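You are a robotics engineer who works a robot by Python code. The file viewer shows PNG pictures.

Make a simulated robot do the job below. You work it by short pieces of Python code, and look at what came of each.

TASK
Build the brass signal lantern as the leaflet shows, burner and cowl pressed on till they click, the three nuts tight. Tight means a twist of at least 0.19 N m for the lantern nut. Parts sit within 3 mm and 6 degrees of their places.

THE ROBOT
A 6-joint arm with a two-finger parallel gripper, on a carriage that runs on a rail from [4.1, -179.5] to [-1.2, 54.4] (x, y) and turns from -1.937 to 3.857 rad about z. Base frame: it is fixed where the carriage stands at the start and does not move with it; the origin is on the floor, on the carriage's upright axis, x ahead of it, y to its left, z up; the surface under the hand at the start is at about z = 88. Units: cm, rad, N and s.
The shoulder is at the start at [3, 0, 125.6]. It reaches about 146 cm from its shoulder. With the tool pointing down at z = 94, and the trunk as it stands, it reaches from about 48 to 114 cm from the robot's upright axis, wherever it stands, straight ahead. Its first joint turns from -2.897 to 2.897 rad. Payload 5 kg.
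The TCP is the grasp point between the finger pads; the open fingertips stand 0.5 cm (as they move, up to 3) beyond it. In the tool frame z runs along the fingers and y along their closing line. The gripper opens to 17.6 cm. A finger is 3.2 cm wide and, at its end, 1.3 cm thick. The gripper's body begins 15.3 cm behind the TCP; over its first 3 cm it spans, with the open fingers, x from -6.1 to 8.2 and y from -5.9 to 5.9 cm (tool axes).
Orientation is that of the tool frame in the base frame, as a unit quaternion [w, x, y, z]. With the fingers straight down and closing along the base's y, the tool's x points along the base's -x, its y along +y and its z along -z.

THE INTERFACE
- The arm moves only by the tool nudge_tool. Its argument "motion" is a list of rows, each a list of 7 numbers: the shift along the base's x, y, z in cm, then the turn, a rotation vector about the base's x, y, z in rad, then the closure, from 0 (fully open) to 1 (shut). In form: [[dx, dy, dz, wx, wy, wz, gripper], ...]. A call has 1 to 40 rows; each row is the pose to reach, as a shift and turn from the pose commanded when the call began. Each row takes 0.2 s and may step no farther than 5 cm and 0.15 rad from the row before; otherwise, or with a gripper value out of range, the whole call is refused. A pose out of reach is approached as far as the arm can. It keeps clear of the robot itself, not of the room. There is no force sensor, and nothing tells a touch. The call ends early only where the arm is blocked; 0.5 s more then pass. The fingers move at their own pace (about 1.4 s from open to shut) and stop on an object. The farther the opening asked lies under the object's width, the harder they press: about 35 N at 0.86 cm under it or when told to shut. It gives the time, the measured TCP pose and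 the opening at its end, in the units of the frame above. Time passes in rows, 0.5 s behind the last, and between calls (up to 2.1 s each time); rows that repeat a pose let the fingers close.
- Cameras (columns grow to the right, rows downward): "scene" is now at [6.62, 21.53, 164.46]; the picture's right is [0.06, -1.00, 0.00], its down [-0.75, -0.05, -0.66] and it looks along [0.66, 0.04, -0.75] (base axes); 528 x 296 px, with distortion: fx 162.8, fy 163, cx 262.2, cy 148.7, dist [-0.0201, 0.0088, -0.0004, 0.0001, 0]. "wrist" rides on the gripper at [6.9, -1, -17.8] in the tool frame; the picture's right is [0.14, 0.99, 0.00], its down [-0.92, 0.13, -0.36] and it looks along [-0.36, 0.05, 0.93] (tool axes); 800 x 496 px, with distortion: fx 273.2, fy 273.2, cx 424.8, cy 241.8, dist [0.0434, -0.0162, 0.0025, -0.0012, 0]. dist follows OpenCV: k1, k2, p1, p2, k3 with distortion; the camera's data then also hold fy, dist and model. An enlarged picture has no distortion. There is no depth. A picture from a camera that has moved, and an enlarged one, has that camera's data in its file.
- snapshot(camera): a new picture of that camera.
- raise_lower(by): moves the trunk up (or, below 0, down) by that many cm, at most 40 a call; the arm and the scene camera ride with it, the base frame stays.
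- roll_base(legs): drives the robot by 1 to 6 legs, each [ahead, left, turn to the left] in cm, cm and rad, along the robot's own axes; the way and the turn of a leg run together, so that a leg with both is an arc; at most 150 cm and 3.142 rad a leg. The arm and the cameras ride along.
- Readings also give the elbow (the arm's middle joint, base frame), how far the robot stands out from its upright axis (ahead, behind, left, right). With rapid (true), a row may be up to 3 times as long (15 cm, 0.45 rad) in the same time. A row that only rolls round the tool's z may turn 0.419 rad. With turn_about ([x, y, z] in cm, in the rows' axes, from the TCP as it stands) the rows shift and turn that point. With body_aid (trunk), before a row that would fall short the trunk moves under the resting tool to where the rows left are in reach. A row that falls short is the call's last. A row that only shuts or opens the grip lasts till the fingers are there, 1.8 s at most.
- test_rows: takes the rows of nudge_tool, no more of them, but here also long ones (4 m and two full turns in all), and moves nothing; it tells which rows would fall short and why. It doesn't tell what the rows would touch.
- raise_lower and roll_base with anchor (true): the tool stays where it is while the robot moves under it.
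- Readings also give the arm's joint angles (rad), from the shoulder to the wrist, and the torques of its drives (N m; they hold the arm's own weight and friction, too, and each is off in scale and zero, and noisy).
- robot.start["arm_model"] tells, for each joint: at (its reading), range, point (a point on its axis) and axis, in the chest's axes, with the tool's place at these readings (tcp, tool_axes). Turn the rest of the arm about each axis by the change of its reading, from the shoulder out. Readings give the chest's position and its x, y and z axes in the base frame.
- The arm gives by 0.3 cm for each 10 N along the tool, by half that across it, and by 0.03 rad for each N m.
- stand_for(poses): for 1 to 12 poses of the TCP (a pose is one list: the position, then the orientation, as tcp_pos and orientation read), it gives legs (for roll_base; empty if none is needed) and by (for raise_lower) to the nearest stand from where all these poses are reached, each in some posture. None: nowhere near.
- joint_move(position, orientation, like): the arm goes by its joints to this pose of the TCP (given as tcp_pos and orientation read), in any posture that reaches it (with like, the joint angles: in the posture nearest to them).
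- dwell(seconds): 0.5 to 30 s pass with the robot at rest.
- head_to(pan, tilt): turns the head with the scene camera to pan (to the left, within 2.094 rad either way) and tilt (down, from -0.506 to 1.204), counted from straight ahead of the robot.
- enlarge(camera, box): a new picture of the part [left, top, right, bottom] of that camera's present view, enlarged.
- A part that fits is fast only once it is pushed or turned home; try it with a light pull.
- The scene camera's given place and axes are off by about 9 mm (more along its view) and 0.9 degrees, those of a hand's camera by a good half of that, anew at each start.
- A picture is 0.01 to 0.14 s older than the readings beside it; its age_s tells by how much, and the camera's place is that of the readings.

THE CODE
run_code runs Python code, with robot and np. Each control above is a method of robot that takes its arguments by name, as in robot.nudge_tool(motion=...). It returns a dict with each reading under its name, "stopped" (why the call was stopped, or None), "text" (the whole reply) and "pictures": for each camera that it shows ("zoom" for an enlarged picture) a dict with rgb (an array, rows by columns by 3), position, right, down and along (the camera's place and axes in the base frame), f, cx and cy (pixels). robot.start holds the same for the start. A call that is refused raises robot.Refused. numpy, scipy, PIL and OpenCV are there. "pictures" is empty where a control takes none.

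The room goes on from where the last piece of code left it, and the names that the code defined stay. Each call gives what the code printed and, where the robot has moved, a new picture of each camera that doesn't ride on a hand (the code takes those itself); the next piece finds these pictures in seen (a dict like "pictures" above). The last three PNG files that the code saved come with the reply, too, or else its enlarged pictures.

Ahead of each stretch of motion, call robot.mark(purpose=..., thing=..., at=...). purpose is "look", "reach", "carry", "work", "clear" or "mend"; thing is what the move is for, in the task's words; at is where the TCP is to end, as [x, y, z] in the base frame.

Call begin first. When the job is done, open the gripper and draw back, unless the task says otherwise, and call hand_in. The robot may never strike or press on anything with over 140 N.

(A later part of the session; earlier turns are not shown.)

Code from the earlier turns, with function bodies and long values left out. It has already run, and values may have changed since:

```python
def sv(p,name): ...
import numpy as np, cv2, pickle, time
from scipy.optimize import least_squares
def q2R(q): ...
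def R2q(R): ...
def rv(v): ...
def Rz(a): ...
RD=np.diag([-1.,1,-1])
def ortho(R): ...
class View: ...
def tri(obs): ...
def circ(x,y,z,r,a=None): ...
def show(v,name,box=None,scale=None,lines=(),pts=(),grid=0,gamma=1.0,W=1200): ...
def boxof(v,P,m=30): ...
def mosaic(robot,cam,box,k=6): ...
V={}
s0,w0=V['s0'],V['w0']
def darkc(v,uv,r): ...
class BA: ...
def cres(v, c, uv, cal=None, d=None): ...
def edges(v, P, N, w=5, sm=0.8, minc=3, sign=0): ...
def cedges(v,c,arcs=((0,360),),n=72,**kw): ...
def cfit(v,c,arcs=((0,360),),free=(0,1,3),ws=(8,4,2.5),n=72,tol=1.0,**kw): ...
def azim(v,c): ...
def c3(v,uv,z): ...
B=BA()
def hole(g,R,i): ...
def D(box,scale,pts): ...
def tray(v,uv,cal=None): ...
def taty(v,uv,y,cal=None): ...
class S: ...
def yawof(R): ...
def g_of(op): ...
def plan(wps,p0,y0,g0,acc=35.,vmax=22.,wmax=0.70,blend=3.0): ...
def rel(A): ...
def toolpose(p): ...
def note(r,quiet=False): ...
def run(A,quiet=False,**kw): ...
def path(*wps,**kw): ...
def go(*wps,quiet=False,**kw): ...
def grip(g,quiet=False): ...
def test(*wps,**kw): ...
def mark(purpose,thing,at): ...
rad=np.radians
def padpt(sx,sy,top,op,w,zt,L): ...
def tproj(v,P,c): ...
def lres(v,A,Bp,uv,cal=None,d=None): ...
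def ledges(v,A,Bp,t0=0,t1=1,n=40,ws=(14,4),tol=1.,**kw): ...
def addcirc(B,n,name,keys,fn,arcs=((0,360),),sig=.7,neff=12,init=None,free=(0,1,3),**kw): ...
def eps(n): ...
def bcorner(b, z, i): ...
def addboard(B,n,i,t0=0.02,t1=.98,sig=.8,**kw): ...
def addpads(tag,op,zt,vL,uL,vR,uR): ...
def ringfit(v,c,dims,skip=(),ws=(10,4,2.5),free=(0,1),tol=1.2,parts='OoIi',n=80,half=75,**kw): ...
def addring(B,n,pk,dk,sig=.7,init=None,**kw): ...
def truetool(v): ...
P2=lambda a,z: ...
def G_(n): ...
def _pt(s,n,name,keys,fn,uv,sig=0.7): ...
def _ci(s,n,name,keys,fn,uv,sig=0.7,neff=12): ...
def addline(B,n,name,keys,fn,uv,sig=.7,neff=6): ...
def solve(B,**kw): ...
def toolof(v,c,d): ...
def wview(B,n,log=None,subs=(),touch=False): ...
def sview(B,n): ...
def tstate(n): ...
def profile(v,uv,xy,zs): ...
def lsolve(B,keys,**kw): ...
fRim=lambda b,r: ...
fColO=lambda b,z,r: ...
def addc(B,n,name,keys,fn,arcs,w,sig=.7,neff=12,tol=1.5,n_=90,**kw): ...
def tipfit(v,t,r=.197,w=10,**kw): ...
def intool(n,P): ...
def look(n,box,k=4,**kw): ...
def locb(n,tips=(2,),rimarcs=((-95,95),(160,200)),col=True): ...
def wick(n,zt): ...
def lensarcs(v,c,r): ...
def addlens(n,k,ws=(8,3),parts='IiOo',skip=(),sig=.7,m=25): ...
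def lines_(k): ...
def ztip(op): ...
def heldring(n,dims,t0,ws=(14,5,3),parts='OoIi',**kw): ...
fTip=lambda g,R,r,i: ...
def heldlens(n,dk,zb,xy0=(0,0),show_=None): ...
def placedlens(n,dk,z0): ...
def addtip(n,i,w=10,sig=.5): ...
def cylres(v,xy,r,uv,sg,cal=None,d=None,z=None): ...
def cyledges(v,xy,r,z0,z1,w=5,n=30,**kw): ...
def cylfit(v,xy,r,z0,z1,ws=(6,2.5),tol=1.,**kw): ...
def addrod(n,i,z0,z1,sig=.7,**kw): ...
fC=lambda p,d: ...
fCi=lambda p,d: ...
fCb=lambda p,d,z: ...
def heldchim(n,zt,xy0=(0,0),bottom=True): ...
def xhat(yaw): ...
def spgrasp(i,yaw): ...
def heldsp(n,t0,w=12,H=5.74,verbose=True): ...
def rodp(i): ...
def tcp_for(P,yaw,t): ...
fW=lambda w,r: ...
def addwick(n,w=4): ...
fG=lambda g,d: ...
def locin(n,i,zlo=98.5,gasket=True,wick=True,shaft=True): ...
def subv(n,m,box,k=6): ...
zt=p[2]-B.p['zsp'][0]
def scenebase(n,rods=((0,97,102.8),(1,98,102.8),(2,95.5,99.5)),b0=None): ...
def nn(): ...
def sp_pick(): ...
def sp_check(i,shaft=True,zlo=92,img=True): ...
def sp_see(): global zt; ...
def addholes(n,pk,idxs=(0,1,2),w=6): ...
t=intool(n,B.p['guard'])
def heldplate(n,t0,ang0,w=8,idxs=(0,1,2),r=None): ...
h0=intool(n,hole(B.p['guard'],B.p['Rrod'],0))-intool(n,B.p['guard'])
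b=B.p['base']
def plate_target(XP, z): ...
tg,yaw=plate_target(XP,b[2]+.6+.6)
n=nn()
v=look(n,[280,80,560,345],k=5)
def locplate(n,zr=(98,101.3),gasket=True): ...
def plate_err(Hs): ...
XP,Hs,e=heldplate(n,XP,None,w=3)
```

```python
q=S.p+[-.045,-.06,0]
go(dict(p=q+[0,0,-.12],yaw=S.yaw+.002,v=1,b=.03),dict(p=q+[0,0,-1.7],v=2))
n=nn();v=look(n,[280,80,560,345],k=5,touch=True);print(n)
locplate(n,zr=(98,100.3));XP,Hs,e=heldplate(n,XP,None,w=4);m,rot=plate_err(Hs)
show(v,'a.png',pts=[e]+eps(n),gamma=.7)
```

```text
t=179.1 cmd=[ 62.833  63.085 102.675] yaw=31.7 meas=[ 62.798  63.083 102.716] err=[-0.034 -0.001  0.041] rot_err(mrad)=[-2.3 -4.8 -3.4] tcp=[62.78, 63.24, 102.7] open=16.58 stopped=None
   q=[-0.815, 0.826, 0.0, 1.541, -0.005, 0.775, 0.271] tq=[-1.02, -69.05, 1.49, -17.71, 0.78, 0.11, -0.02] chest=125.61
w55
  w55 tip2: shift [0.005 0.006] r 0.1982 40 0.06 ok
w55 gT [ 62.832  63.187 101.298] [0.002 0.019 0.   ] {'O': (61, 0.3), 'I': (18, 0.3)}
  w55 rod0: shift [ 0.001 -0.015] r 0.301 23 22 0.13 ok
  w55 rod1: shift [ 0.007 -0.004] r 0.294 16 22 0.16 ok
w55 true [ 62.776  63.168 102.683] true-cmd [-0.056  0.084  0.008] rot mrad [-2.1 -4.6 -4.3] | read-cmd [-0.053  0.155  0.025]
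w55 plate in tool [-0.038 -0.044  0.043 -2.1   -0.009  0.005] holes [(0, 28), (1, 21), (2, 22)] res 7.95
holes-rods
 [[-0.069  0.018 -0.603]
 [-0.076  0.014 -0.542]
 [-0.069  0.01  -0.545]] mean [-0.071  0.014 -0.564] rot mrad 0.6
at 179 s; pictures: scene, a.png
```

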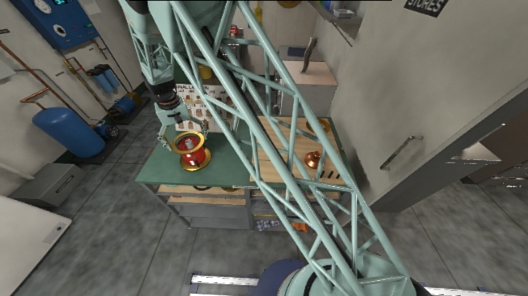

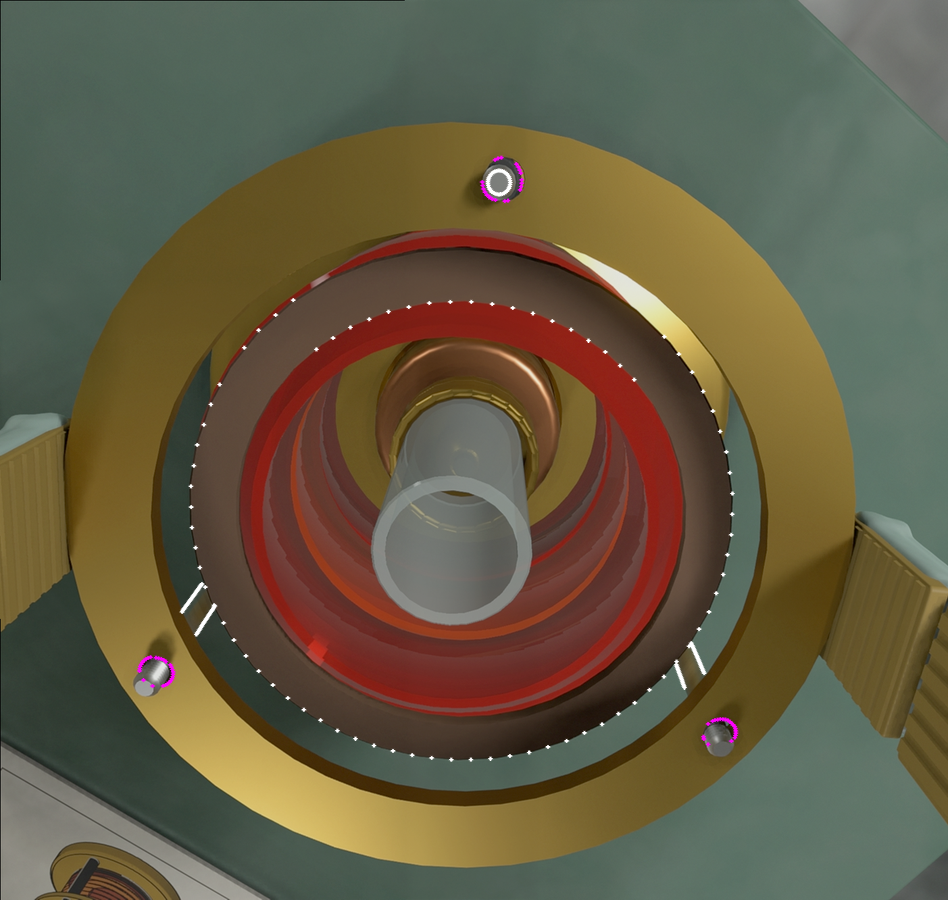

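```python
q=S.p[:2]+[.045,.01]
go(dict(p=np.r_[q,102],v=3,b=.2),dict(p=np.r_[q,96.6],v=6,b=.3),dict(p=np.r_[q,95.66],v=2.5))
mark('clear','guard ring',np.r_[S.p[:2],107])
grip(0.)
n=nn();v=look(n,[250,60,590,385],k=3,touch=True);print(n)
for i in range(3): addtip(n,i,12)
lsolve(B,['d:'+n]);tstate(n)
c,E,info=ringfit(v,np.r_[B.p['base'][:2],95.68],B.p['guarddim'],free=(0,1,2),ws=(6,3),parts='O');print(c,c[:2]-B.p['base'][:2],info)
show(v,'a.png',pts=[np.concatenate(list(E.values()))]+eps(n),gamma=.7)
```

```text
t=181.1 cmd=[62.878 63.095 95.66 ] yaw=31.7 meas=[62.736 63.168 95.741] err=[-0.141  0.073  0.081] rot_err(mrad)=[ 1.4 -4.6 -3.7] tcp=[62.94, 63.31, 95.6] open=16.58 stopped=None
   q=[-0.813, 0.899, 0.0, 1.557, -0.003, 0.682, 0.267] tq=[-0.65, -69.47, 2.2, -15.48, 0.23, 0.15, -0.01] chest=125.61
t=181.8 cmd=[62.878 63.095 95.66 ] yaw=31.7 meas=[62.888 63.254 95.643] err=[ 0.011  0.16  -0.017] rot_err(mrad)=[ 1.3 -3.2  1.7] tcp=[62.93, 63.33, 95.59] open=17.63 stopped=None
   q=[-0.812, 0.899, 0.0, 1.555, 0.0, 0.684, 0.258] tq=[0.41, -67.26, 1.75, -15.41, 0.23, 0.15, -0.06] chest=125.61
w56
  w56 tip0: shift [-0.026  0.114] r 0.1988 40 0.07 ok
  w56 tip1: shift [0.009 0.057] r 0.1963 33 0.34 ok
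  w56 tip2: shift [0.04  0.121] r 0.1965 40 0.07 ok
w56 true [62.873 63.186 95.67 ] true-cmd [-0.005  0.092  0.01 ] rot mrad [ 2.5 -3.   1.2] | read-cmd [ 0.052  0.235 -0.07 ]
[62.916 63.164 95.664] [0.013 0.027] {'O': (47, -0.1)}
at 182 s; pictures: scene, a.png
```

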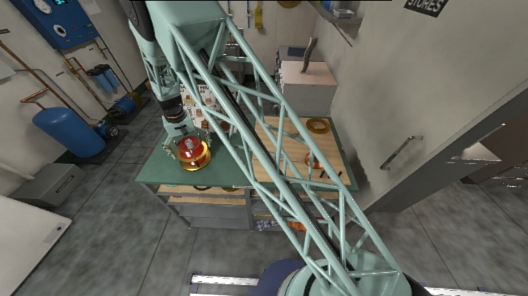

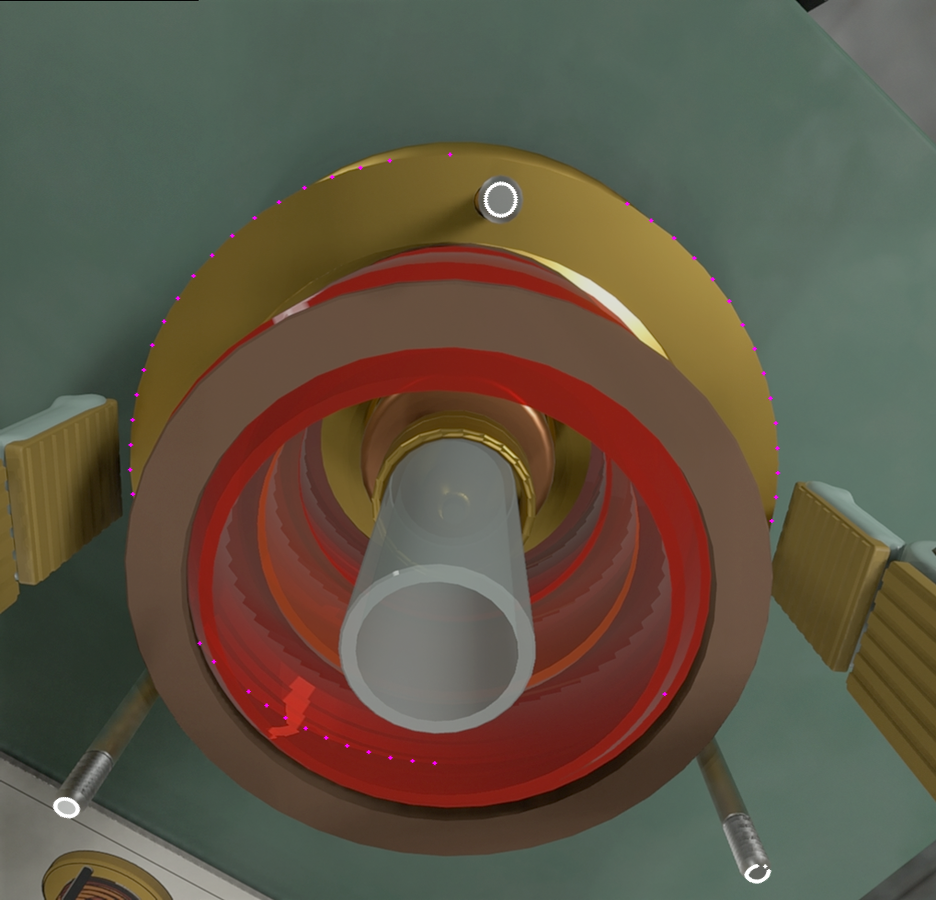

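```python
yaw=rad(45);tg=spgrasp(3,yaw)
mark('reach','upper spacer',tg)
A=path(dict(p=np.r_[S.p[:2],101],v=12,b=1),dict(p=np.r_[S.p[:2],108],b=2.5),dict(p=[61,45,108],b=3),dict(p=[55.8,0,106],yaw=yaw,g=g_of(4.2),b=6),dict(p=np.r_[tg[:2],103],b=3),dict(p=tg,v=7))
print(len(A));run(A)
sp_see()
```

```text
29
t=188.1 cmd=[55.471 -8.154 94.932] yaw=45.0 meas=[55.345 -8.288 95.012] err=[-0.126 -0.134  0.079] rot_err(mrad)=[ 2.1  0.  -4.8] tcp=[55.28, -8.14, 94.93] open=4.16 stopped=None
   q=[0.155, 0.654, 0.0, 2.37, 0.023, 0.12, -0.958] tq=[0.7, -46.23, 2.34, -5.21, 0.25, -0.01, -0.11] chest=125.61
w57 top [ 0.919 -0.056  0.576] 22 0.18 | bottom [ 0.941 -0.075  6.316] 28 0.18
sw57 scene base [62.909 63.147 -0.495] inl 142 / 159 [33, 29, 40] 45 12
at 188 s; pictures: scene, a.png, b.png
```

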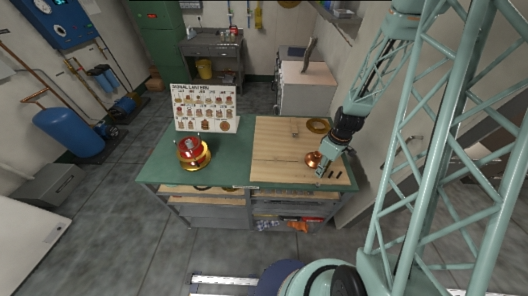

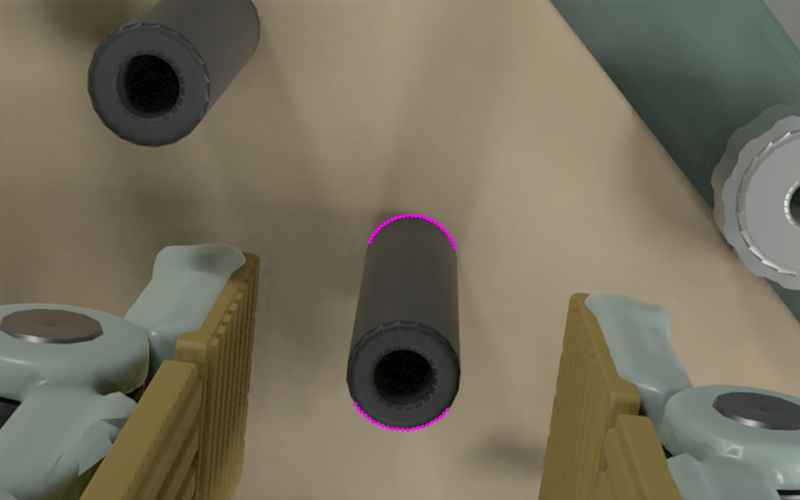

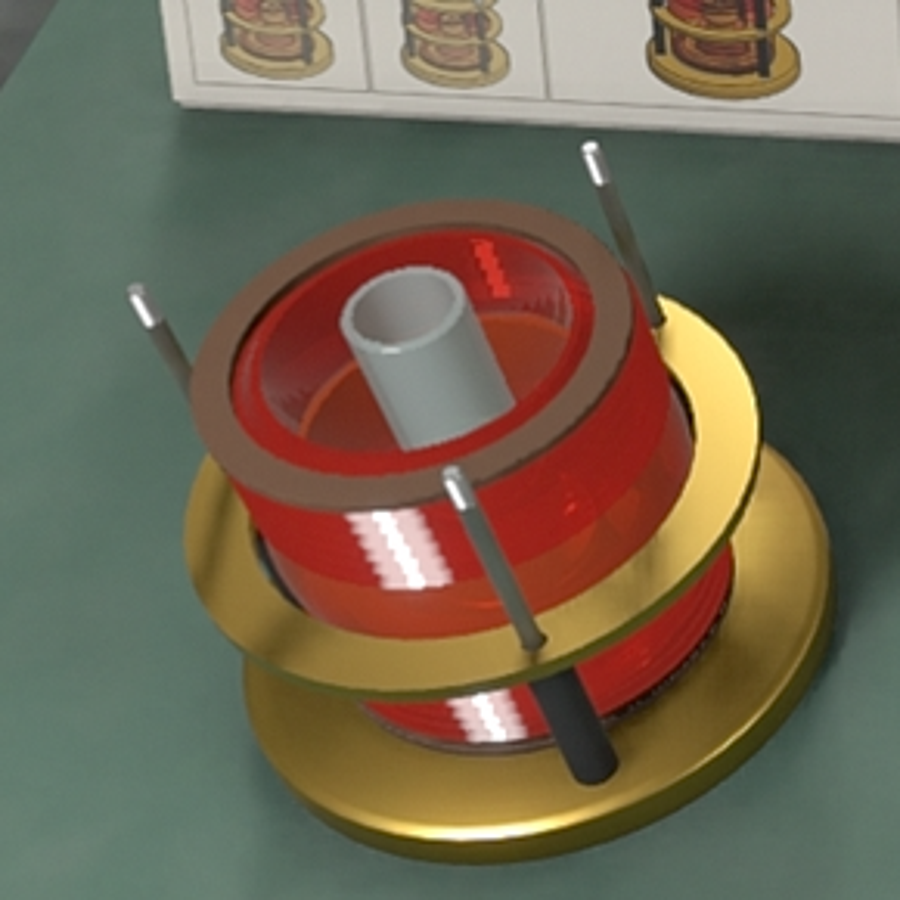

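```python
subv('w57','w57n',[440,165,573,247])
toff=sp_pick()
yaw=B.p['base'][3];tg=tcp_for(rodp(0)+[0,0,.6],yaw,toff);print(tg,np.degrees(yaw))
mark('carry','upper spacer',np.r_[tg[:2],102])
go(dict(p=S.p+[0,0,7.5],v=14,b=3),dict(p=[64,31,112.5],yaw=rad(0),b=10),dict(p=np.r_[tg[:2],112.8],yaw=yaw,b=2),dict(p=tg,v=5))
d,toff=sp_check(0,zlo=96.5)
```

```text
t=188.8 cmd=[55.471 -8.154 94.932] yaw=45.0 meas=[55.468 -8.259 94.903] err=[-0.003 -0.105 -0.029] rot_err(mrad)=[3.  3.4 5.5] tcp=[55.3, -8.14, 94.93] open=1.39 stopped=None
   q=[0.155, 0.654, 0.0, 2.37, 0.023, 0.119, -0.967] tq=[-0.02, -46.98, 2.17, -5.33, 0.3, 0.02, -0.05] chest=125.61
w58 top [ 0.936 -0.007  0.576] 22 0.18 | bottom [ 0.957 -0.017  6.316] 28 0.19
[ 70.268  59.191 110.12 ] -28.296638481571105
t=194.1 cmd=[ 70.268  59.191 110.12 ] yaw=-28.3 meas=[ 70.149  59.071 110.132] err=[-0.12  -0.12   0.012] rot_err(mrad)=[ 1.5 -0.8  1. ] tcp=[70.17, 59.14, 110.15] open=1.39 stopped=None
   q=[-0.721, 0.789, 0.0, 1.429, 0.002, 0.922, 1.215] tq=[-0.42, -65.51, 1.81, -17.45, 0.09, -0.09, -0.06] chest=125.61
  w59 tip1: shift [-0.058 -0.015] r 0.1975 40 0.07 ok
  w59 tip2: shift [-0.056 -0.061] r 0.1982 40 0.06 ok
  w59 gT: 65/77 shift [0.005 0.    0.004]
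  w59 wick shift [-0.012  0.01 ] 30 0.22
  w59 rod0: shift [-0.002 -0.004] r 0.299 30 30 0.18 ok
w59 true [ 70.206  59.161 110.078] true-cmd [-0.063 -0.029 -0.042] rot mrad [ 1.  -2.  -0.6] | read-cmd [-0.098 -0.051  0.03 ]
w59c top [ 0.931 -0.009  0.576] 22 0.36 | bottom [ 0.942 -0.037  6.316] 17 0.73
bottom-rod [-0.046 -0.047  0.557] top-rod [-0.035 -0.033  6.297]
at 194 s; pictures: scene, a.png
```

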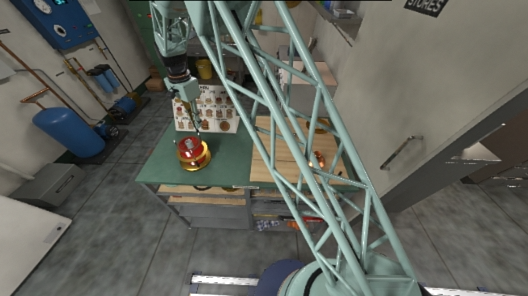

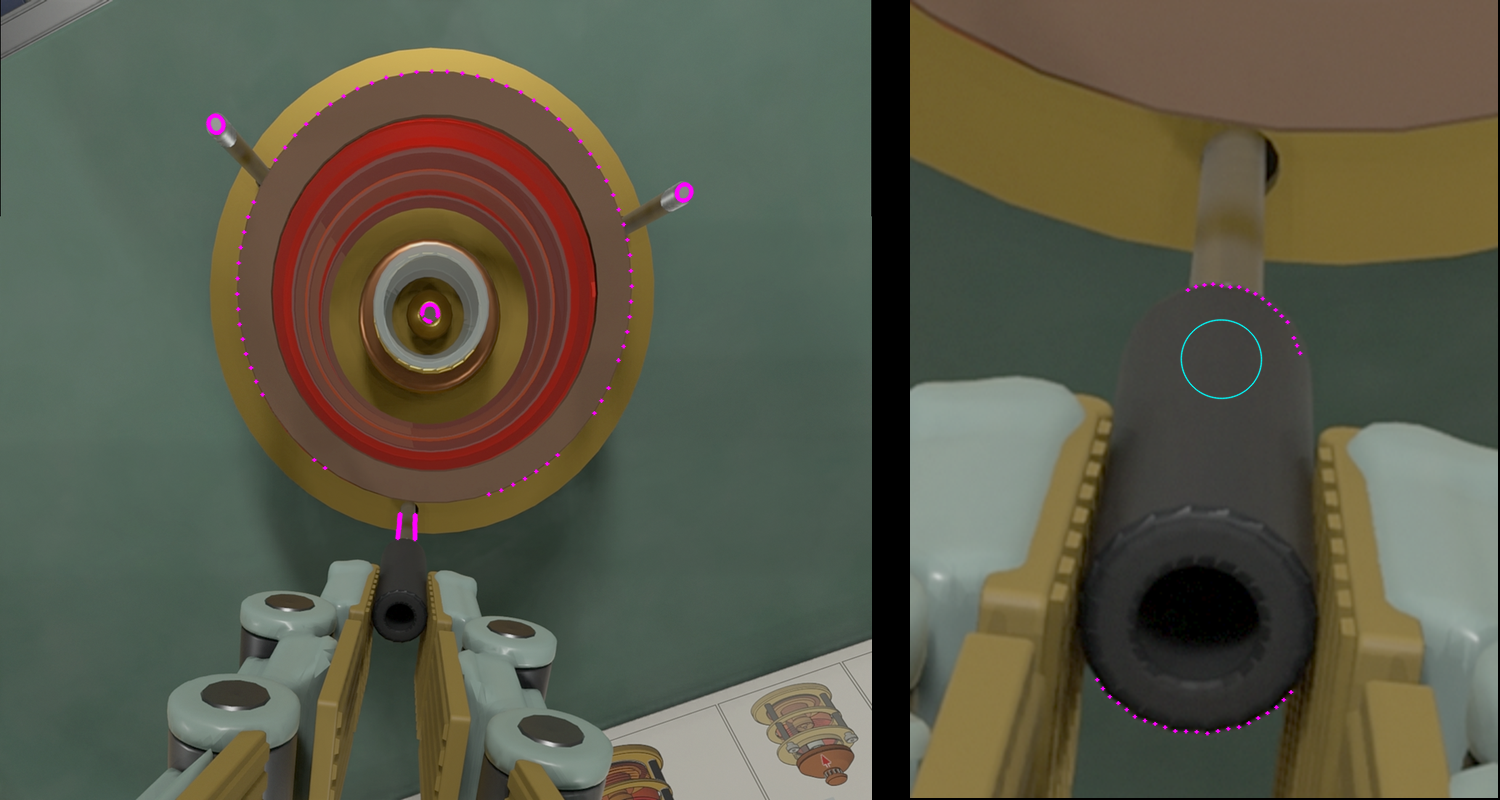

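```python
def sp_down(d,zb,k=.35):
    q=S.p[:2]-k*d[:2];z1=zb+toff[2]
    go(dict(p=np.r_[q,S.p[2]-.25],v=2,b=.05),dict(p=np.r_[q,S.p[2]-1.6],v=2.5,b=.2),dict(p=np.r_[q,z1+.9],v=7,b=.3),dict(p=np.r_[q,z1],v=3))
    assert abs(S.r['tcp_pos'][2]-z1)<.35
    n=nn();look(n,[350,165,483,248],k=6);c,cb,e=heldsp(n,[1,0,zt]);assert abs(intool(n,c)[0]-toff[0])<.2
    mark('clear','upper spacer',np.r_[S.p[:2],109])
    grip(g_of(2.6),quiet=True)
sp_down(d,95.7)
yaw=rad(60);tg=spgrasp(4,yaw)
mark('reach','upper spacer',tg)
A=path(dict(p=np.r_[S.p[:2],109],v=12,b=2.5),dict(p=[69,52,109],yaw=S.yaw+.12,b=3),dict(p=[56.5,-3,106],yaw=yaw,g=g_of(4.2),b=6),dict(p=np.r_[tg[:2],103],b=3),dict(p=tg,v=7))
print(len(A));run(A)
sp_see()
```

```text
t=196.4 cmd=[ 70.284  59.207 102.016] yaw=-28.3 meas=[ 70.164  59.161 102.053] err=[-0.121 -0.046  0.036] rot_err(mrad)=[1.6 0.5 0.8] tcp=[70.35, 59.27, 102.0] open=1.39 stopped=None
   q=[-0.723, 0.864, 0.0, 1.463, 0.0, 0.813, 1.215] tq=[-2.35, -67.79, 2.36, -17.79, 0.85, -1.04, 0.05] chest=125.61
w60 top [ 0.928 -0.005  0.576] 11 0.23 | bottom [ 0.925 -0.016  6.316] 1 9.0
28
t=203.3 cmd=[ 55.365 -12.499  94.932] yaw=60.0 meas=[ 55.277 -12.581  94.915] err=[-0.088 -0.081 -0.017] rot_err(mrad)=[ 2.   3.1 -0.8] tcp=[55.15, -12.43, 95.0] open=4.2 stopped=None
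   q=[0.236, 0.658, 0.0, 2.353, 0.017, 0.136, -1.299] tq=[0.39, -47.01, 1.83, -4.98, 0.29, -0.07, -0.07] chest=125.61
w61 top [ 0.931 -0.044  0.579] 22 0.18 | bottom [ 0.951 -0.071  6.319] 28 0.19
sw61 scene base [62.914 63.13  -0.497] inl 126 / 143 [16, 28, 40] 45 14
at 203 s; pictures: scene, a.png, b.png
```

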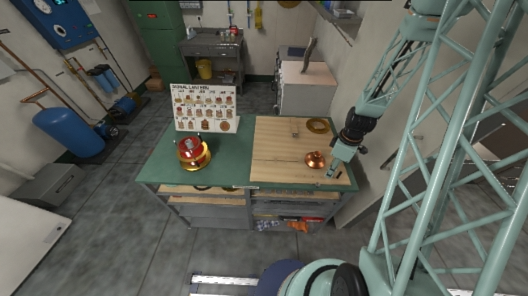

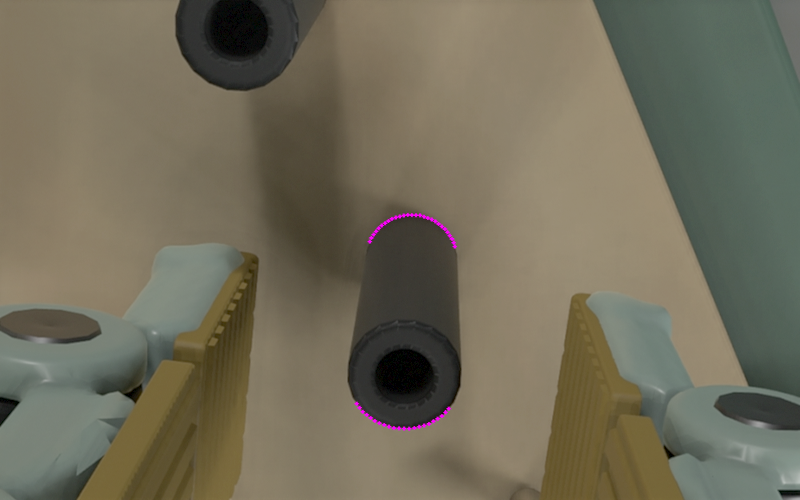

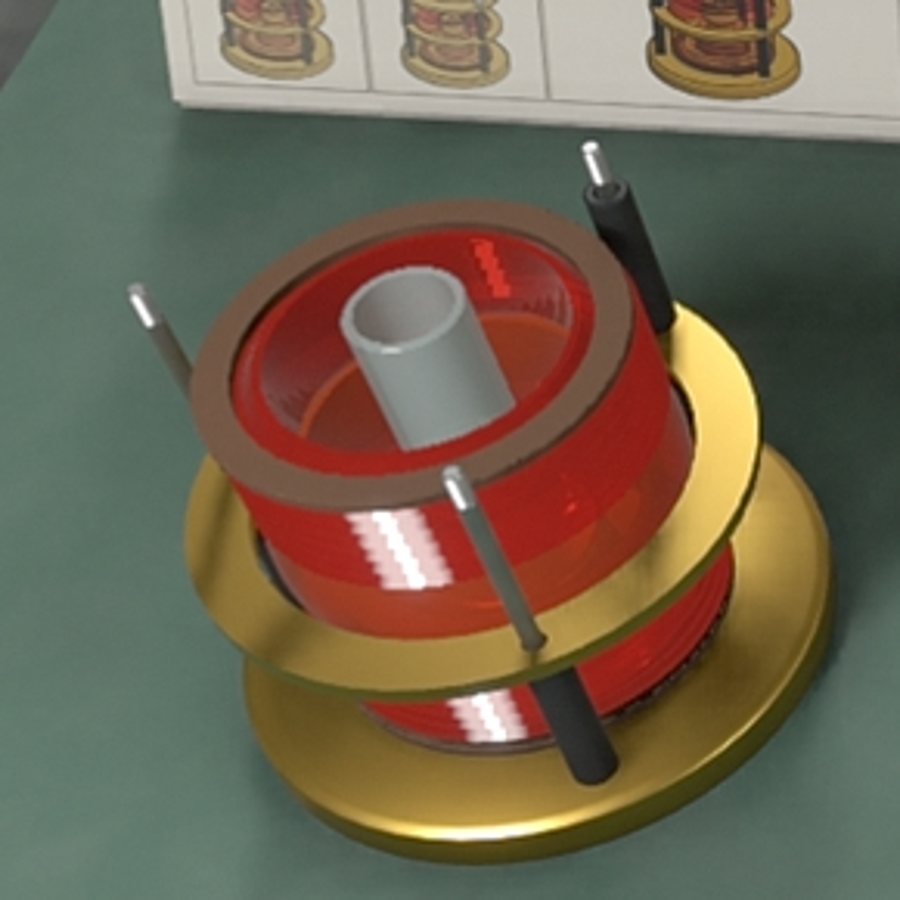

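```python
toff=sp_pick()
yaw=B.p['base'][3]+rad(120);tg=tcp_for(rodp(1)+[0,0,.6],yaw,toff);print(tg,np.degrees(yaw))
mark('carry','upper spacer',np.r_[tg[:2],102])
go(dict(p=S.p+[0,0,7.5],v=14,b=3),dict(p=[59,33,113],yaw=rad(80),b=10),dict(p=np.r_[tg[:2],113],yaw=yaw,b=2),dict(p=tg,v=5))
d,toff=sp_check(1,zlo=96.5)
```

```text
t=204.0 cmd=[ 55.365 -12.499  94.932] yaw=60.0 meas=[ 55.283 -12.583  94.915] err=[-0.082 -0.083 -0.017] rot_err(mrad)=[ 1.8  2.7 -0.8] tcp=[55.16, -12.44, 95.0] open=1.36 stopped=None
   q=[0.236, 0.656, 0.0, 2.353, 0.016, 0.136, -1.299] tq=[-0.06, -46.97, 2.16, -5.55, 0.19, 0.08, 0.07] chest=125.61
w62 top [0.928 0.008 0.58 ] 22 0.16 | bottom [ 0.954 -0.037  6.319] 28 0.19
[ 62.617  71.485 110.123] 91.70336151842889
t=210.0 cmd=[ 62.617  71.485 110.123] yaw=91.7 meas=[ 62.588  71.342 110.117] err=[-0.03  -0.143 -0.006] rot_err(mrad)=[ 0.6  1.9 -2.4] tcp=[62.57, 71.6, 110.02] open=1.36 stopped=None
   q=[-0.874, 0.841, 0.0, 1.312, 0.0, 0.99, -0.723] tq=[-0.17, -69.41, 2.45, -17.72, 0.29, -0.04, -0.05] chest=125.61
  w63 tip0: shift [-0.069  0.102] r 0.1963 22 0.25 REJECTED
  w63 tip2: shift [-0.069  0.076] r 0.1967 40 0.06 ok
  w63 gT: 63/77 shift [-0.009  0.025  0.   ]
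  w63 wick shift [-0.004  0.02 ] 24 0.31
  w63 rod1: shift [0.005 0.   ] r 0.289 30 25 0.35 ok
   w63|gT 63 2.76 
w63 true [ 62.665  71.423 110.055] true-cmd [ 0.048 -0.062 -0.068] rot mrad [-0.8  0.  -2.9] | read-cmd [-0.047  0.115 -0.103]
w63c top [0.927 0.005 0.579] 22 0.19 | bottom [ 0.947 -0.035  6.319] 28 0.18
bottom-rod [ 0.042 -0.06   0.533] top-rod [ 0.001 -0.036  6.273]
at 210 s; pictures: scene, a.png
```

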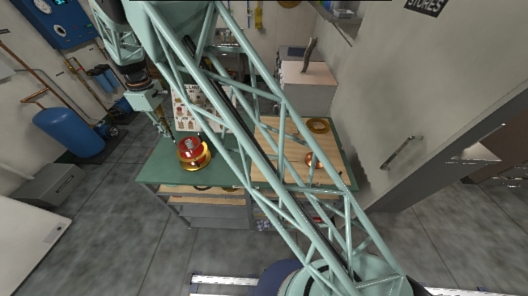

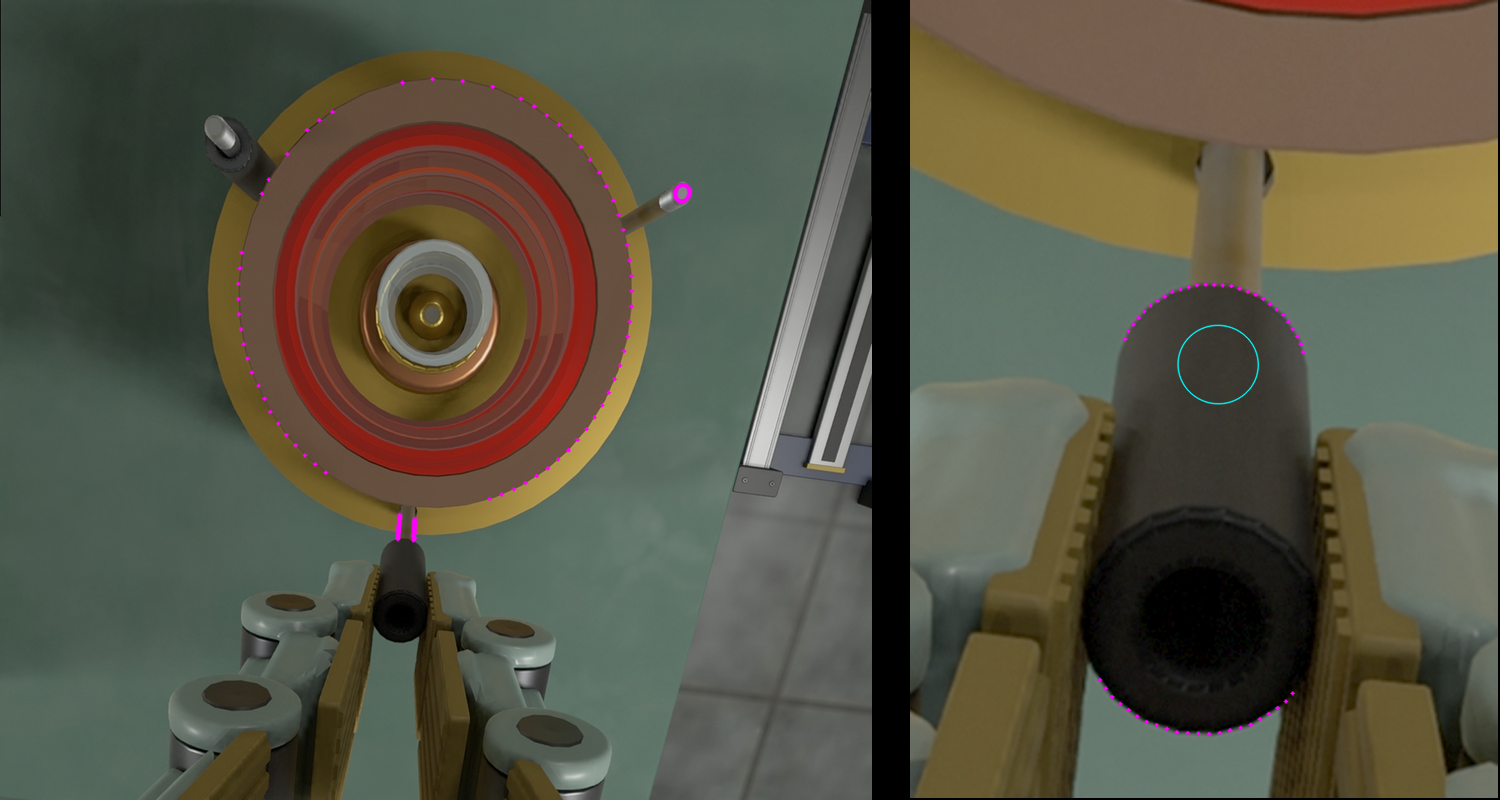

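```python
sp_down(d,95.7)
yaw=rad(130);tg=spgrasp(5,yaw)
mark('reach','upper spacer',tg)
A=path(dict(p=np.r_[S.p[:2],109.5],v=12,b=2.5),dict(p=[61.8,62,109.5],b=3),dict(p=[55,-8,106],yaw=yaw,g=g_of(4.2),b=6),dict(p=np.r_[tg[:2],103],b=3),dict(p=tg,v=7))
print(len(A));run(A)
sp_see()
```

```text
t=212.3 cmd=[ 62.603  71.506 102.019] yaw=91.7 meas=[ 62.536  71.395 102.056] err=[-0.067 -0.111  0.036] rot_err(mrad)=[-2.1  0.2 -3.5] tcp=[62.64, 71.63, 102.04] open=1.34 stopped=None
   q=[-0.876, 0.909, 0.0, 1.356, -0.002, 0.878, -0.721] tq=[-1.81, -70.0, 2.55, -15.4, 0.65, 1.04, 0.0] chest=125.61
w64 top [ 0.881 -0.013  0.579] 12 0.26 | bottom [ 0.703 -0.022  6.319] 13 0.84
31
t=219.8 cmd=[ 54.324 -17.101  94.932] yaw=130.0 meas=[ 54.343 -16.961  95.028] err=[0.019 0.14  0.095] rot_err(mrad)=[-1.3  0.7  3.3] tcp=[54.41, -17.14, 95.01] open=4.22 stopped=None
   q=[0.318, 0.658, 0.0, 2.347, -0.028, 0.138, -2.564] tq=[0.53, -46.71, 1.64, -4.89, 0.21, -0.04, -0.09] chest=125.61
w65 top [0.94  0.051 0.619] 22 0.17 | bottom [0.959 0.029 6.359] 28 0.28
sw65 scene base [62.917 63.131 -0.498] inl 111 / 132 [16, 18, 40] 45 13
at 220 s; pictures: scene, a.png, b.png
```

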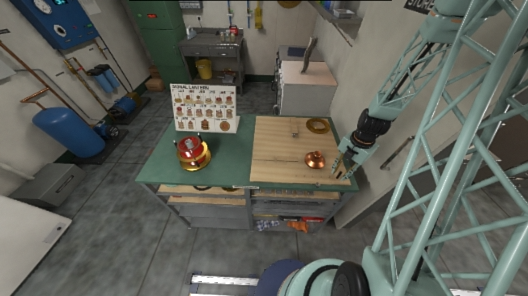

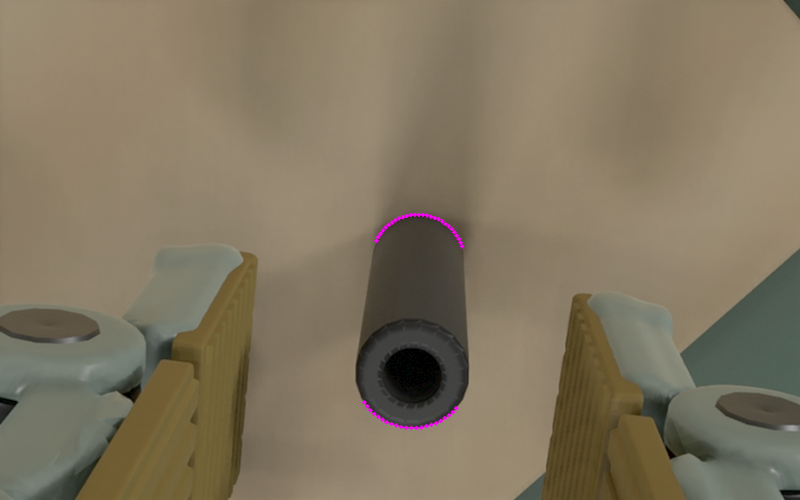

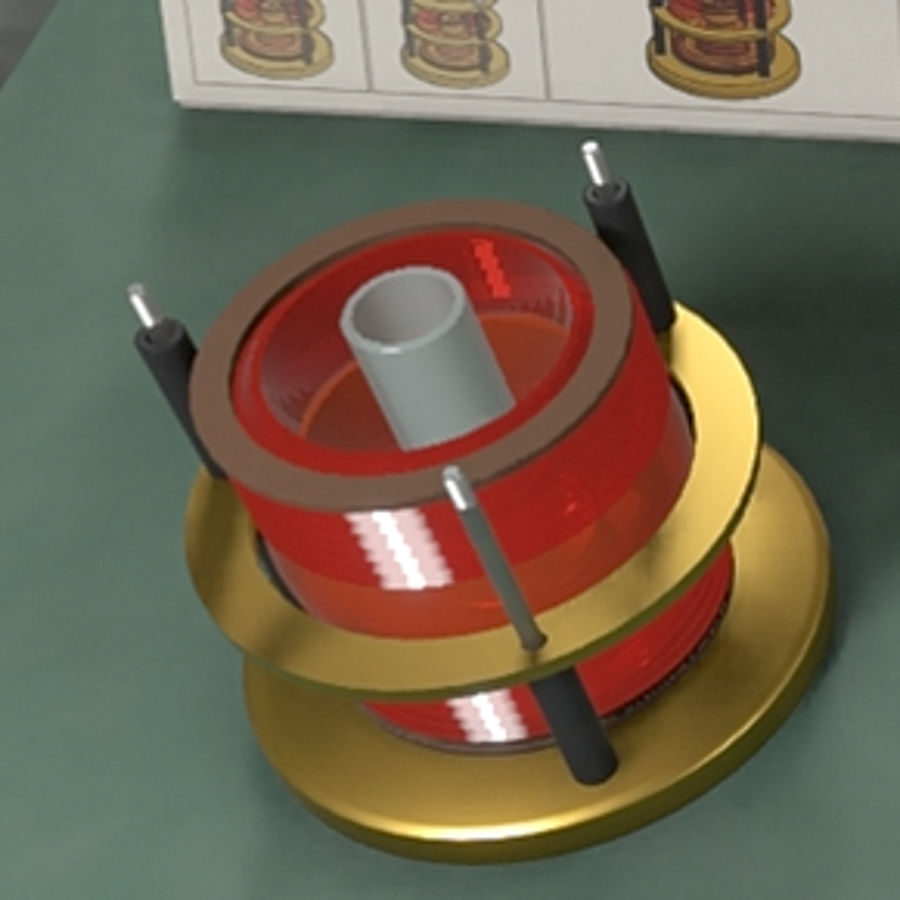

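```python
toff=sp_pick()
yaw=B.p['base'][3]+rad(240);tg=tcp_for(rodp(2)+[0,0,.6],yaw,toff);print(tg,np.degrees(yaw))
mark('carry','upper spacer',np.r_[tg[:2],102])
go(dict(p=S.p+[0,0,7.5],v=14,b=3),dict(p=[54.8,24,112.5],yaw=rad(172),b=10),dict(p=np.r_[tg[:2],112.8],yaw=yaw,b=2),dict(p=tg,v=5))
d,toff=sp_check(2,zlo=96.5)
```

```text
t=221.4 cmd=[ 54.324 -17.101  94.932] yaw=130.0 meas=[ 54.39  -16.96   95.036] err=[0.066 0.14  0.104] rot_err(mrad)=[-1.3  0.3  3.1] tcp=[54.45, -17.14, 95.01] open=1.4 stopped=None
   q=[0.318, 0.658, 0.0, 2.347, -0.026, 0.138, -2.564] tq=[-0.11, -47.77, 2.04, -5.52, 0.23, -0.01, -0.07] chest=125.61
w66 top [ 0.931 -0.016  0.619] 22 0.15 | bottom [ 0.943 -0.     6.359] 28 0.27
[ 55.806  58.753 110.162] 211.7033615184289
t=227.1 cmd=[ 55.806  58.753 110.162] yaw=211.7 meas=[ 55.914  58.618 110.232] err=[ 0.108 -0.134  0.07 ] rot_err(mrad)=[ 1.  -0.6 -4.7] tcp=[55.9, 58.74, 110.2] open=1.4 stopped=None
   q=[-0.838, 0.656, 0.0, 1.721, 0.002, 0.763, -2.854] tq=[0.04, -57.4, 2.33, -16.13, 0.09, 0.01, 0.02] chest=125.61
  w67 tip0: shift [ 0.005 -0.03 ] r 0.1975 23 0.26 REJECTED
  w67 tip1: shift [-0.011 -0.031] r 0.1957 40 0.09 ok
  w67 gT: 72/77 shift [ 0.009 -0.006  0.008]
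  w67 wick shift [-0.026  0.015] 28 0.46
  w67 rod2: shift [-0.005  0.007] r 0.296 27 28 0.19 ok
w67 true [ 55.903  58.739 110.197] true-cmd [ 0.097 -0.014  0.035] rot mrad [ 2.3 -0.2 -4.8] | read-cmd [ 0.094 -0.013  0.038]
w67c top [ 0.944 -0.025  0.619] 22 0.18 | bottom [0.911 0.015 6.359] 28 0.2
bottom-rod [ 0.081 -0.032  0.636] top-rod [0.087 0.006 6.376]
at 227 s; pictures: scene, a.png
```

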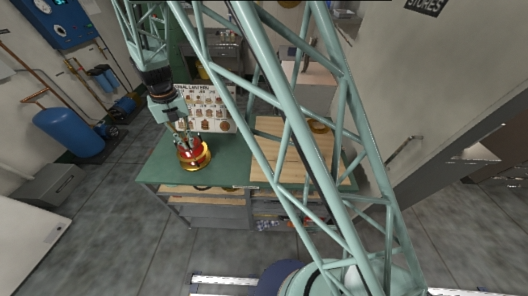

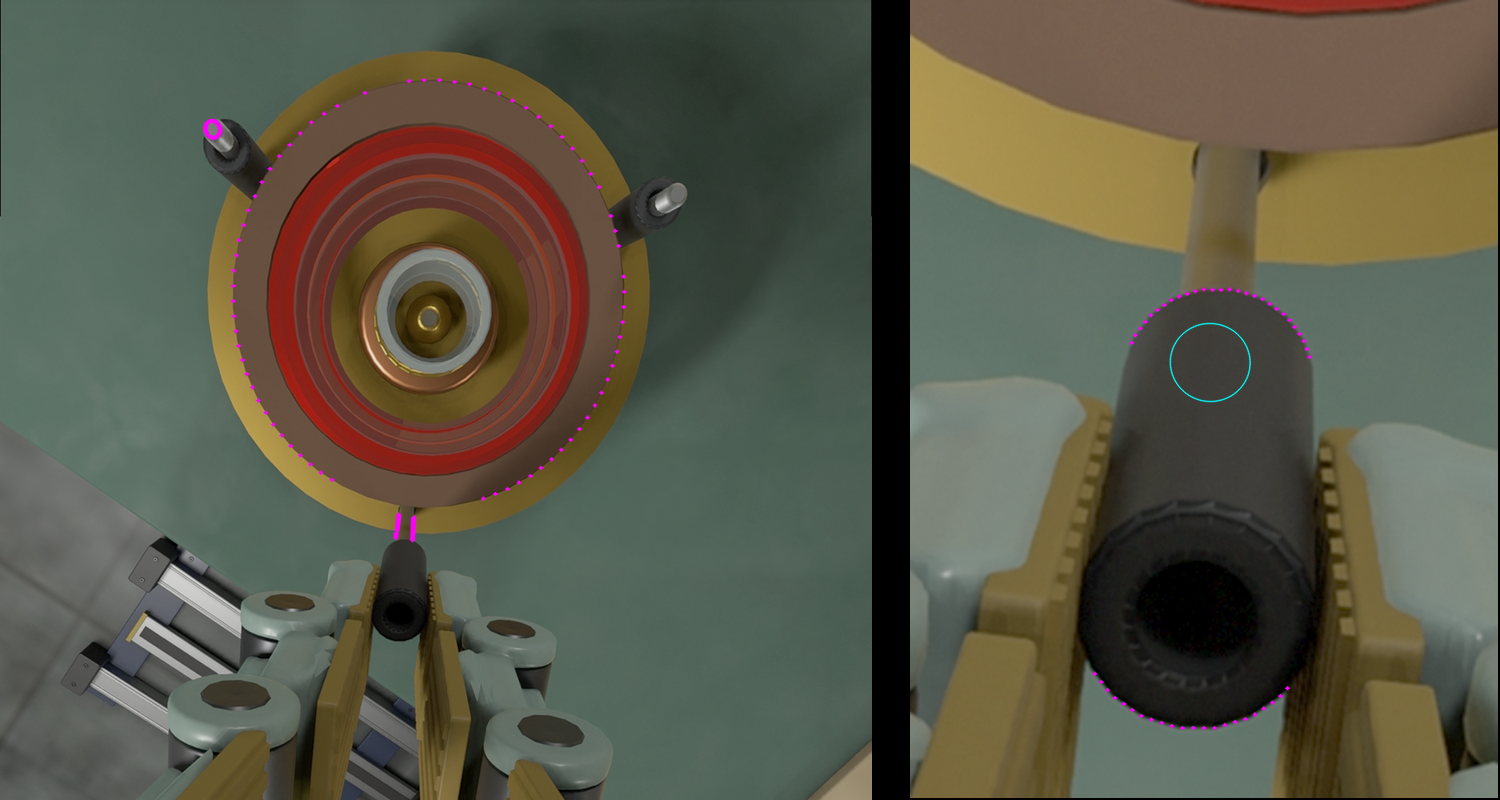

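```python
sp_down(d,95.7,k=.45)
t=B.p['top'];print(t)
va=V['w34a'];va.d=V['w34'].d;addholes('w34a','top',w=8);addholes('w34a','guard',w=8);lsolve(B,['d:w34'])
L_=lambda zc,ri,ro:[circ(t[0],t[1],zc,ri),circ(t[0],t[1],zc,ro),circ(t[0],t[1],t[2],8.29),circ(t[0],t[1],t[2],ro+.2)]
show(va,'a.png',box=boxof(va,circ(t[0],t[1],t[2],8.3),20),lines=L_(90.5,4.75,5.1),gamma=.7,grid=50)
vt=V['w51t'];show(vt,'b.png',lines=L_(90.5,4.75,5.1),gamma=.6,grid=100)
show(w0,'c.png',box=[140,1280,610,1660],lines=L_(90.5,4.75,5.1),gamma=.6,grid=50)
```

```text
t=229.6 cmd=[ 55.77   58.767 102.059] yaw=211.7 meas=[ 55.807  58.812 102.118] err=[0.038 0.045 0.059] rot_err(mrad)=[ 1.8 -0.8 -4.6] tcp=[55.74, 58.74, 101.96] open=1.4 stopped=None
   q=[-0.84, 0.744, 0.0, 1.758, 0.002, 0.639, -2.852] tq=[-0.35, -60.44, 1.88, -14.49, 0.25, 0.02, 0.02] chest=125.61
w68 top [ 0.922 -0.019  0.619] 12 0.23 | bottom [ 0.937 -0.043  6.359] 4 9.0
[ 97.912 -14.364  89.282   0.023]
  w34a top 1 [-0.138 -0.069] 40 0.38
  w34a top 2 [-0.149 -0.047] 40 0.17
  w34a guard 0 [-0.154 -0.1  ] 39 0.44
  w34a guard 2 [-0.132 -0.076] 40 0.41
at 230 s; pictures: scene, a.png, b.png, c.png
```

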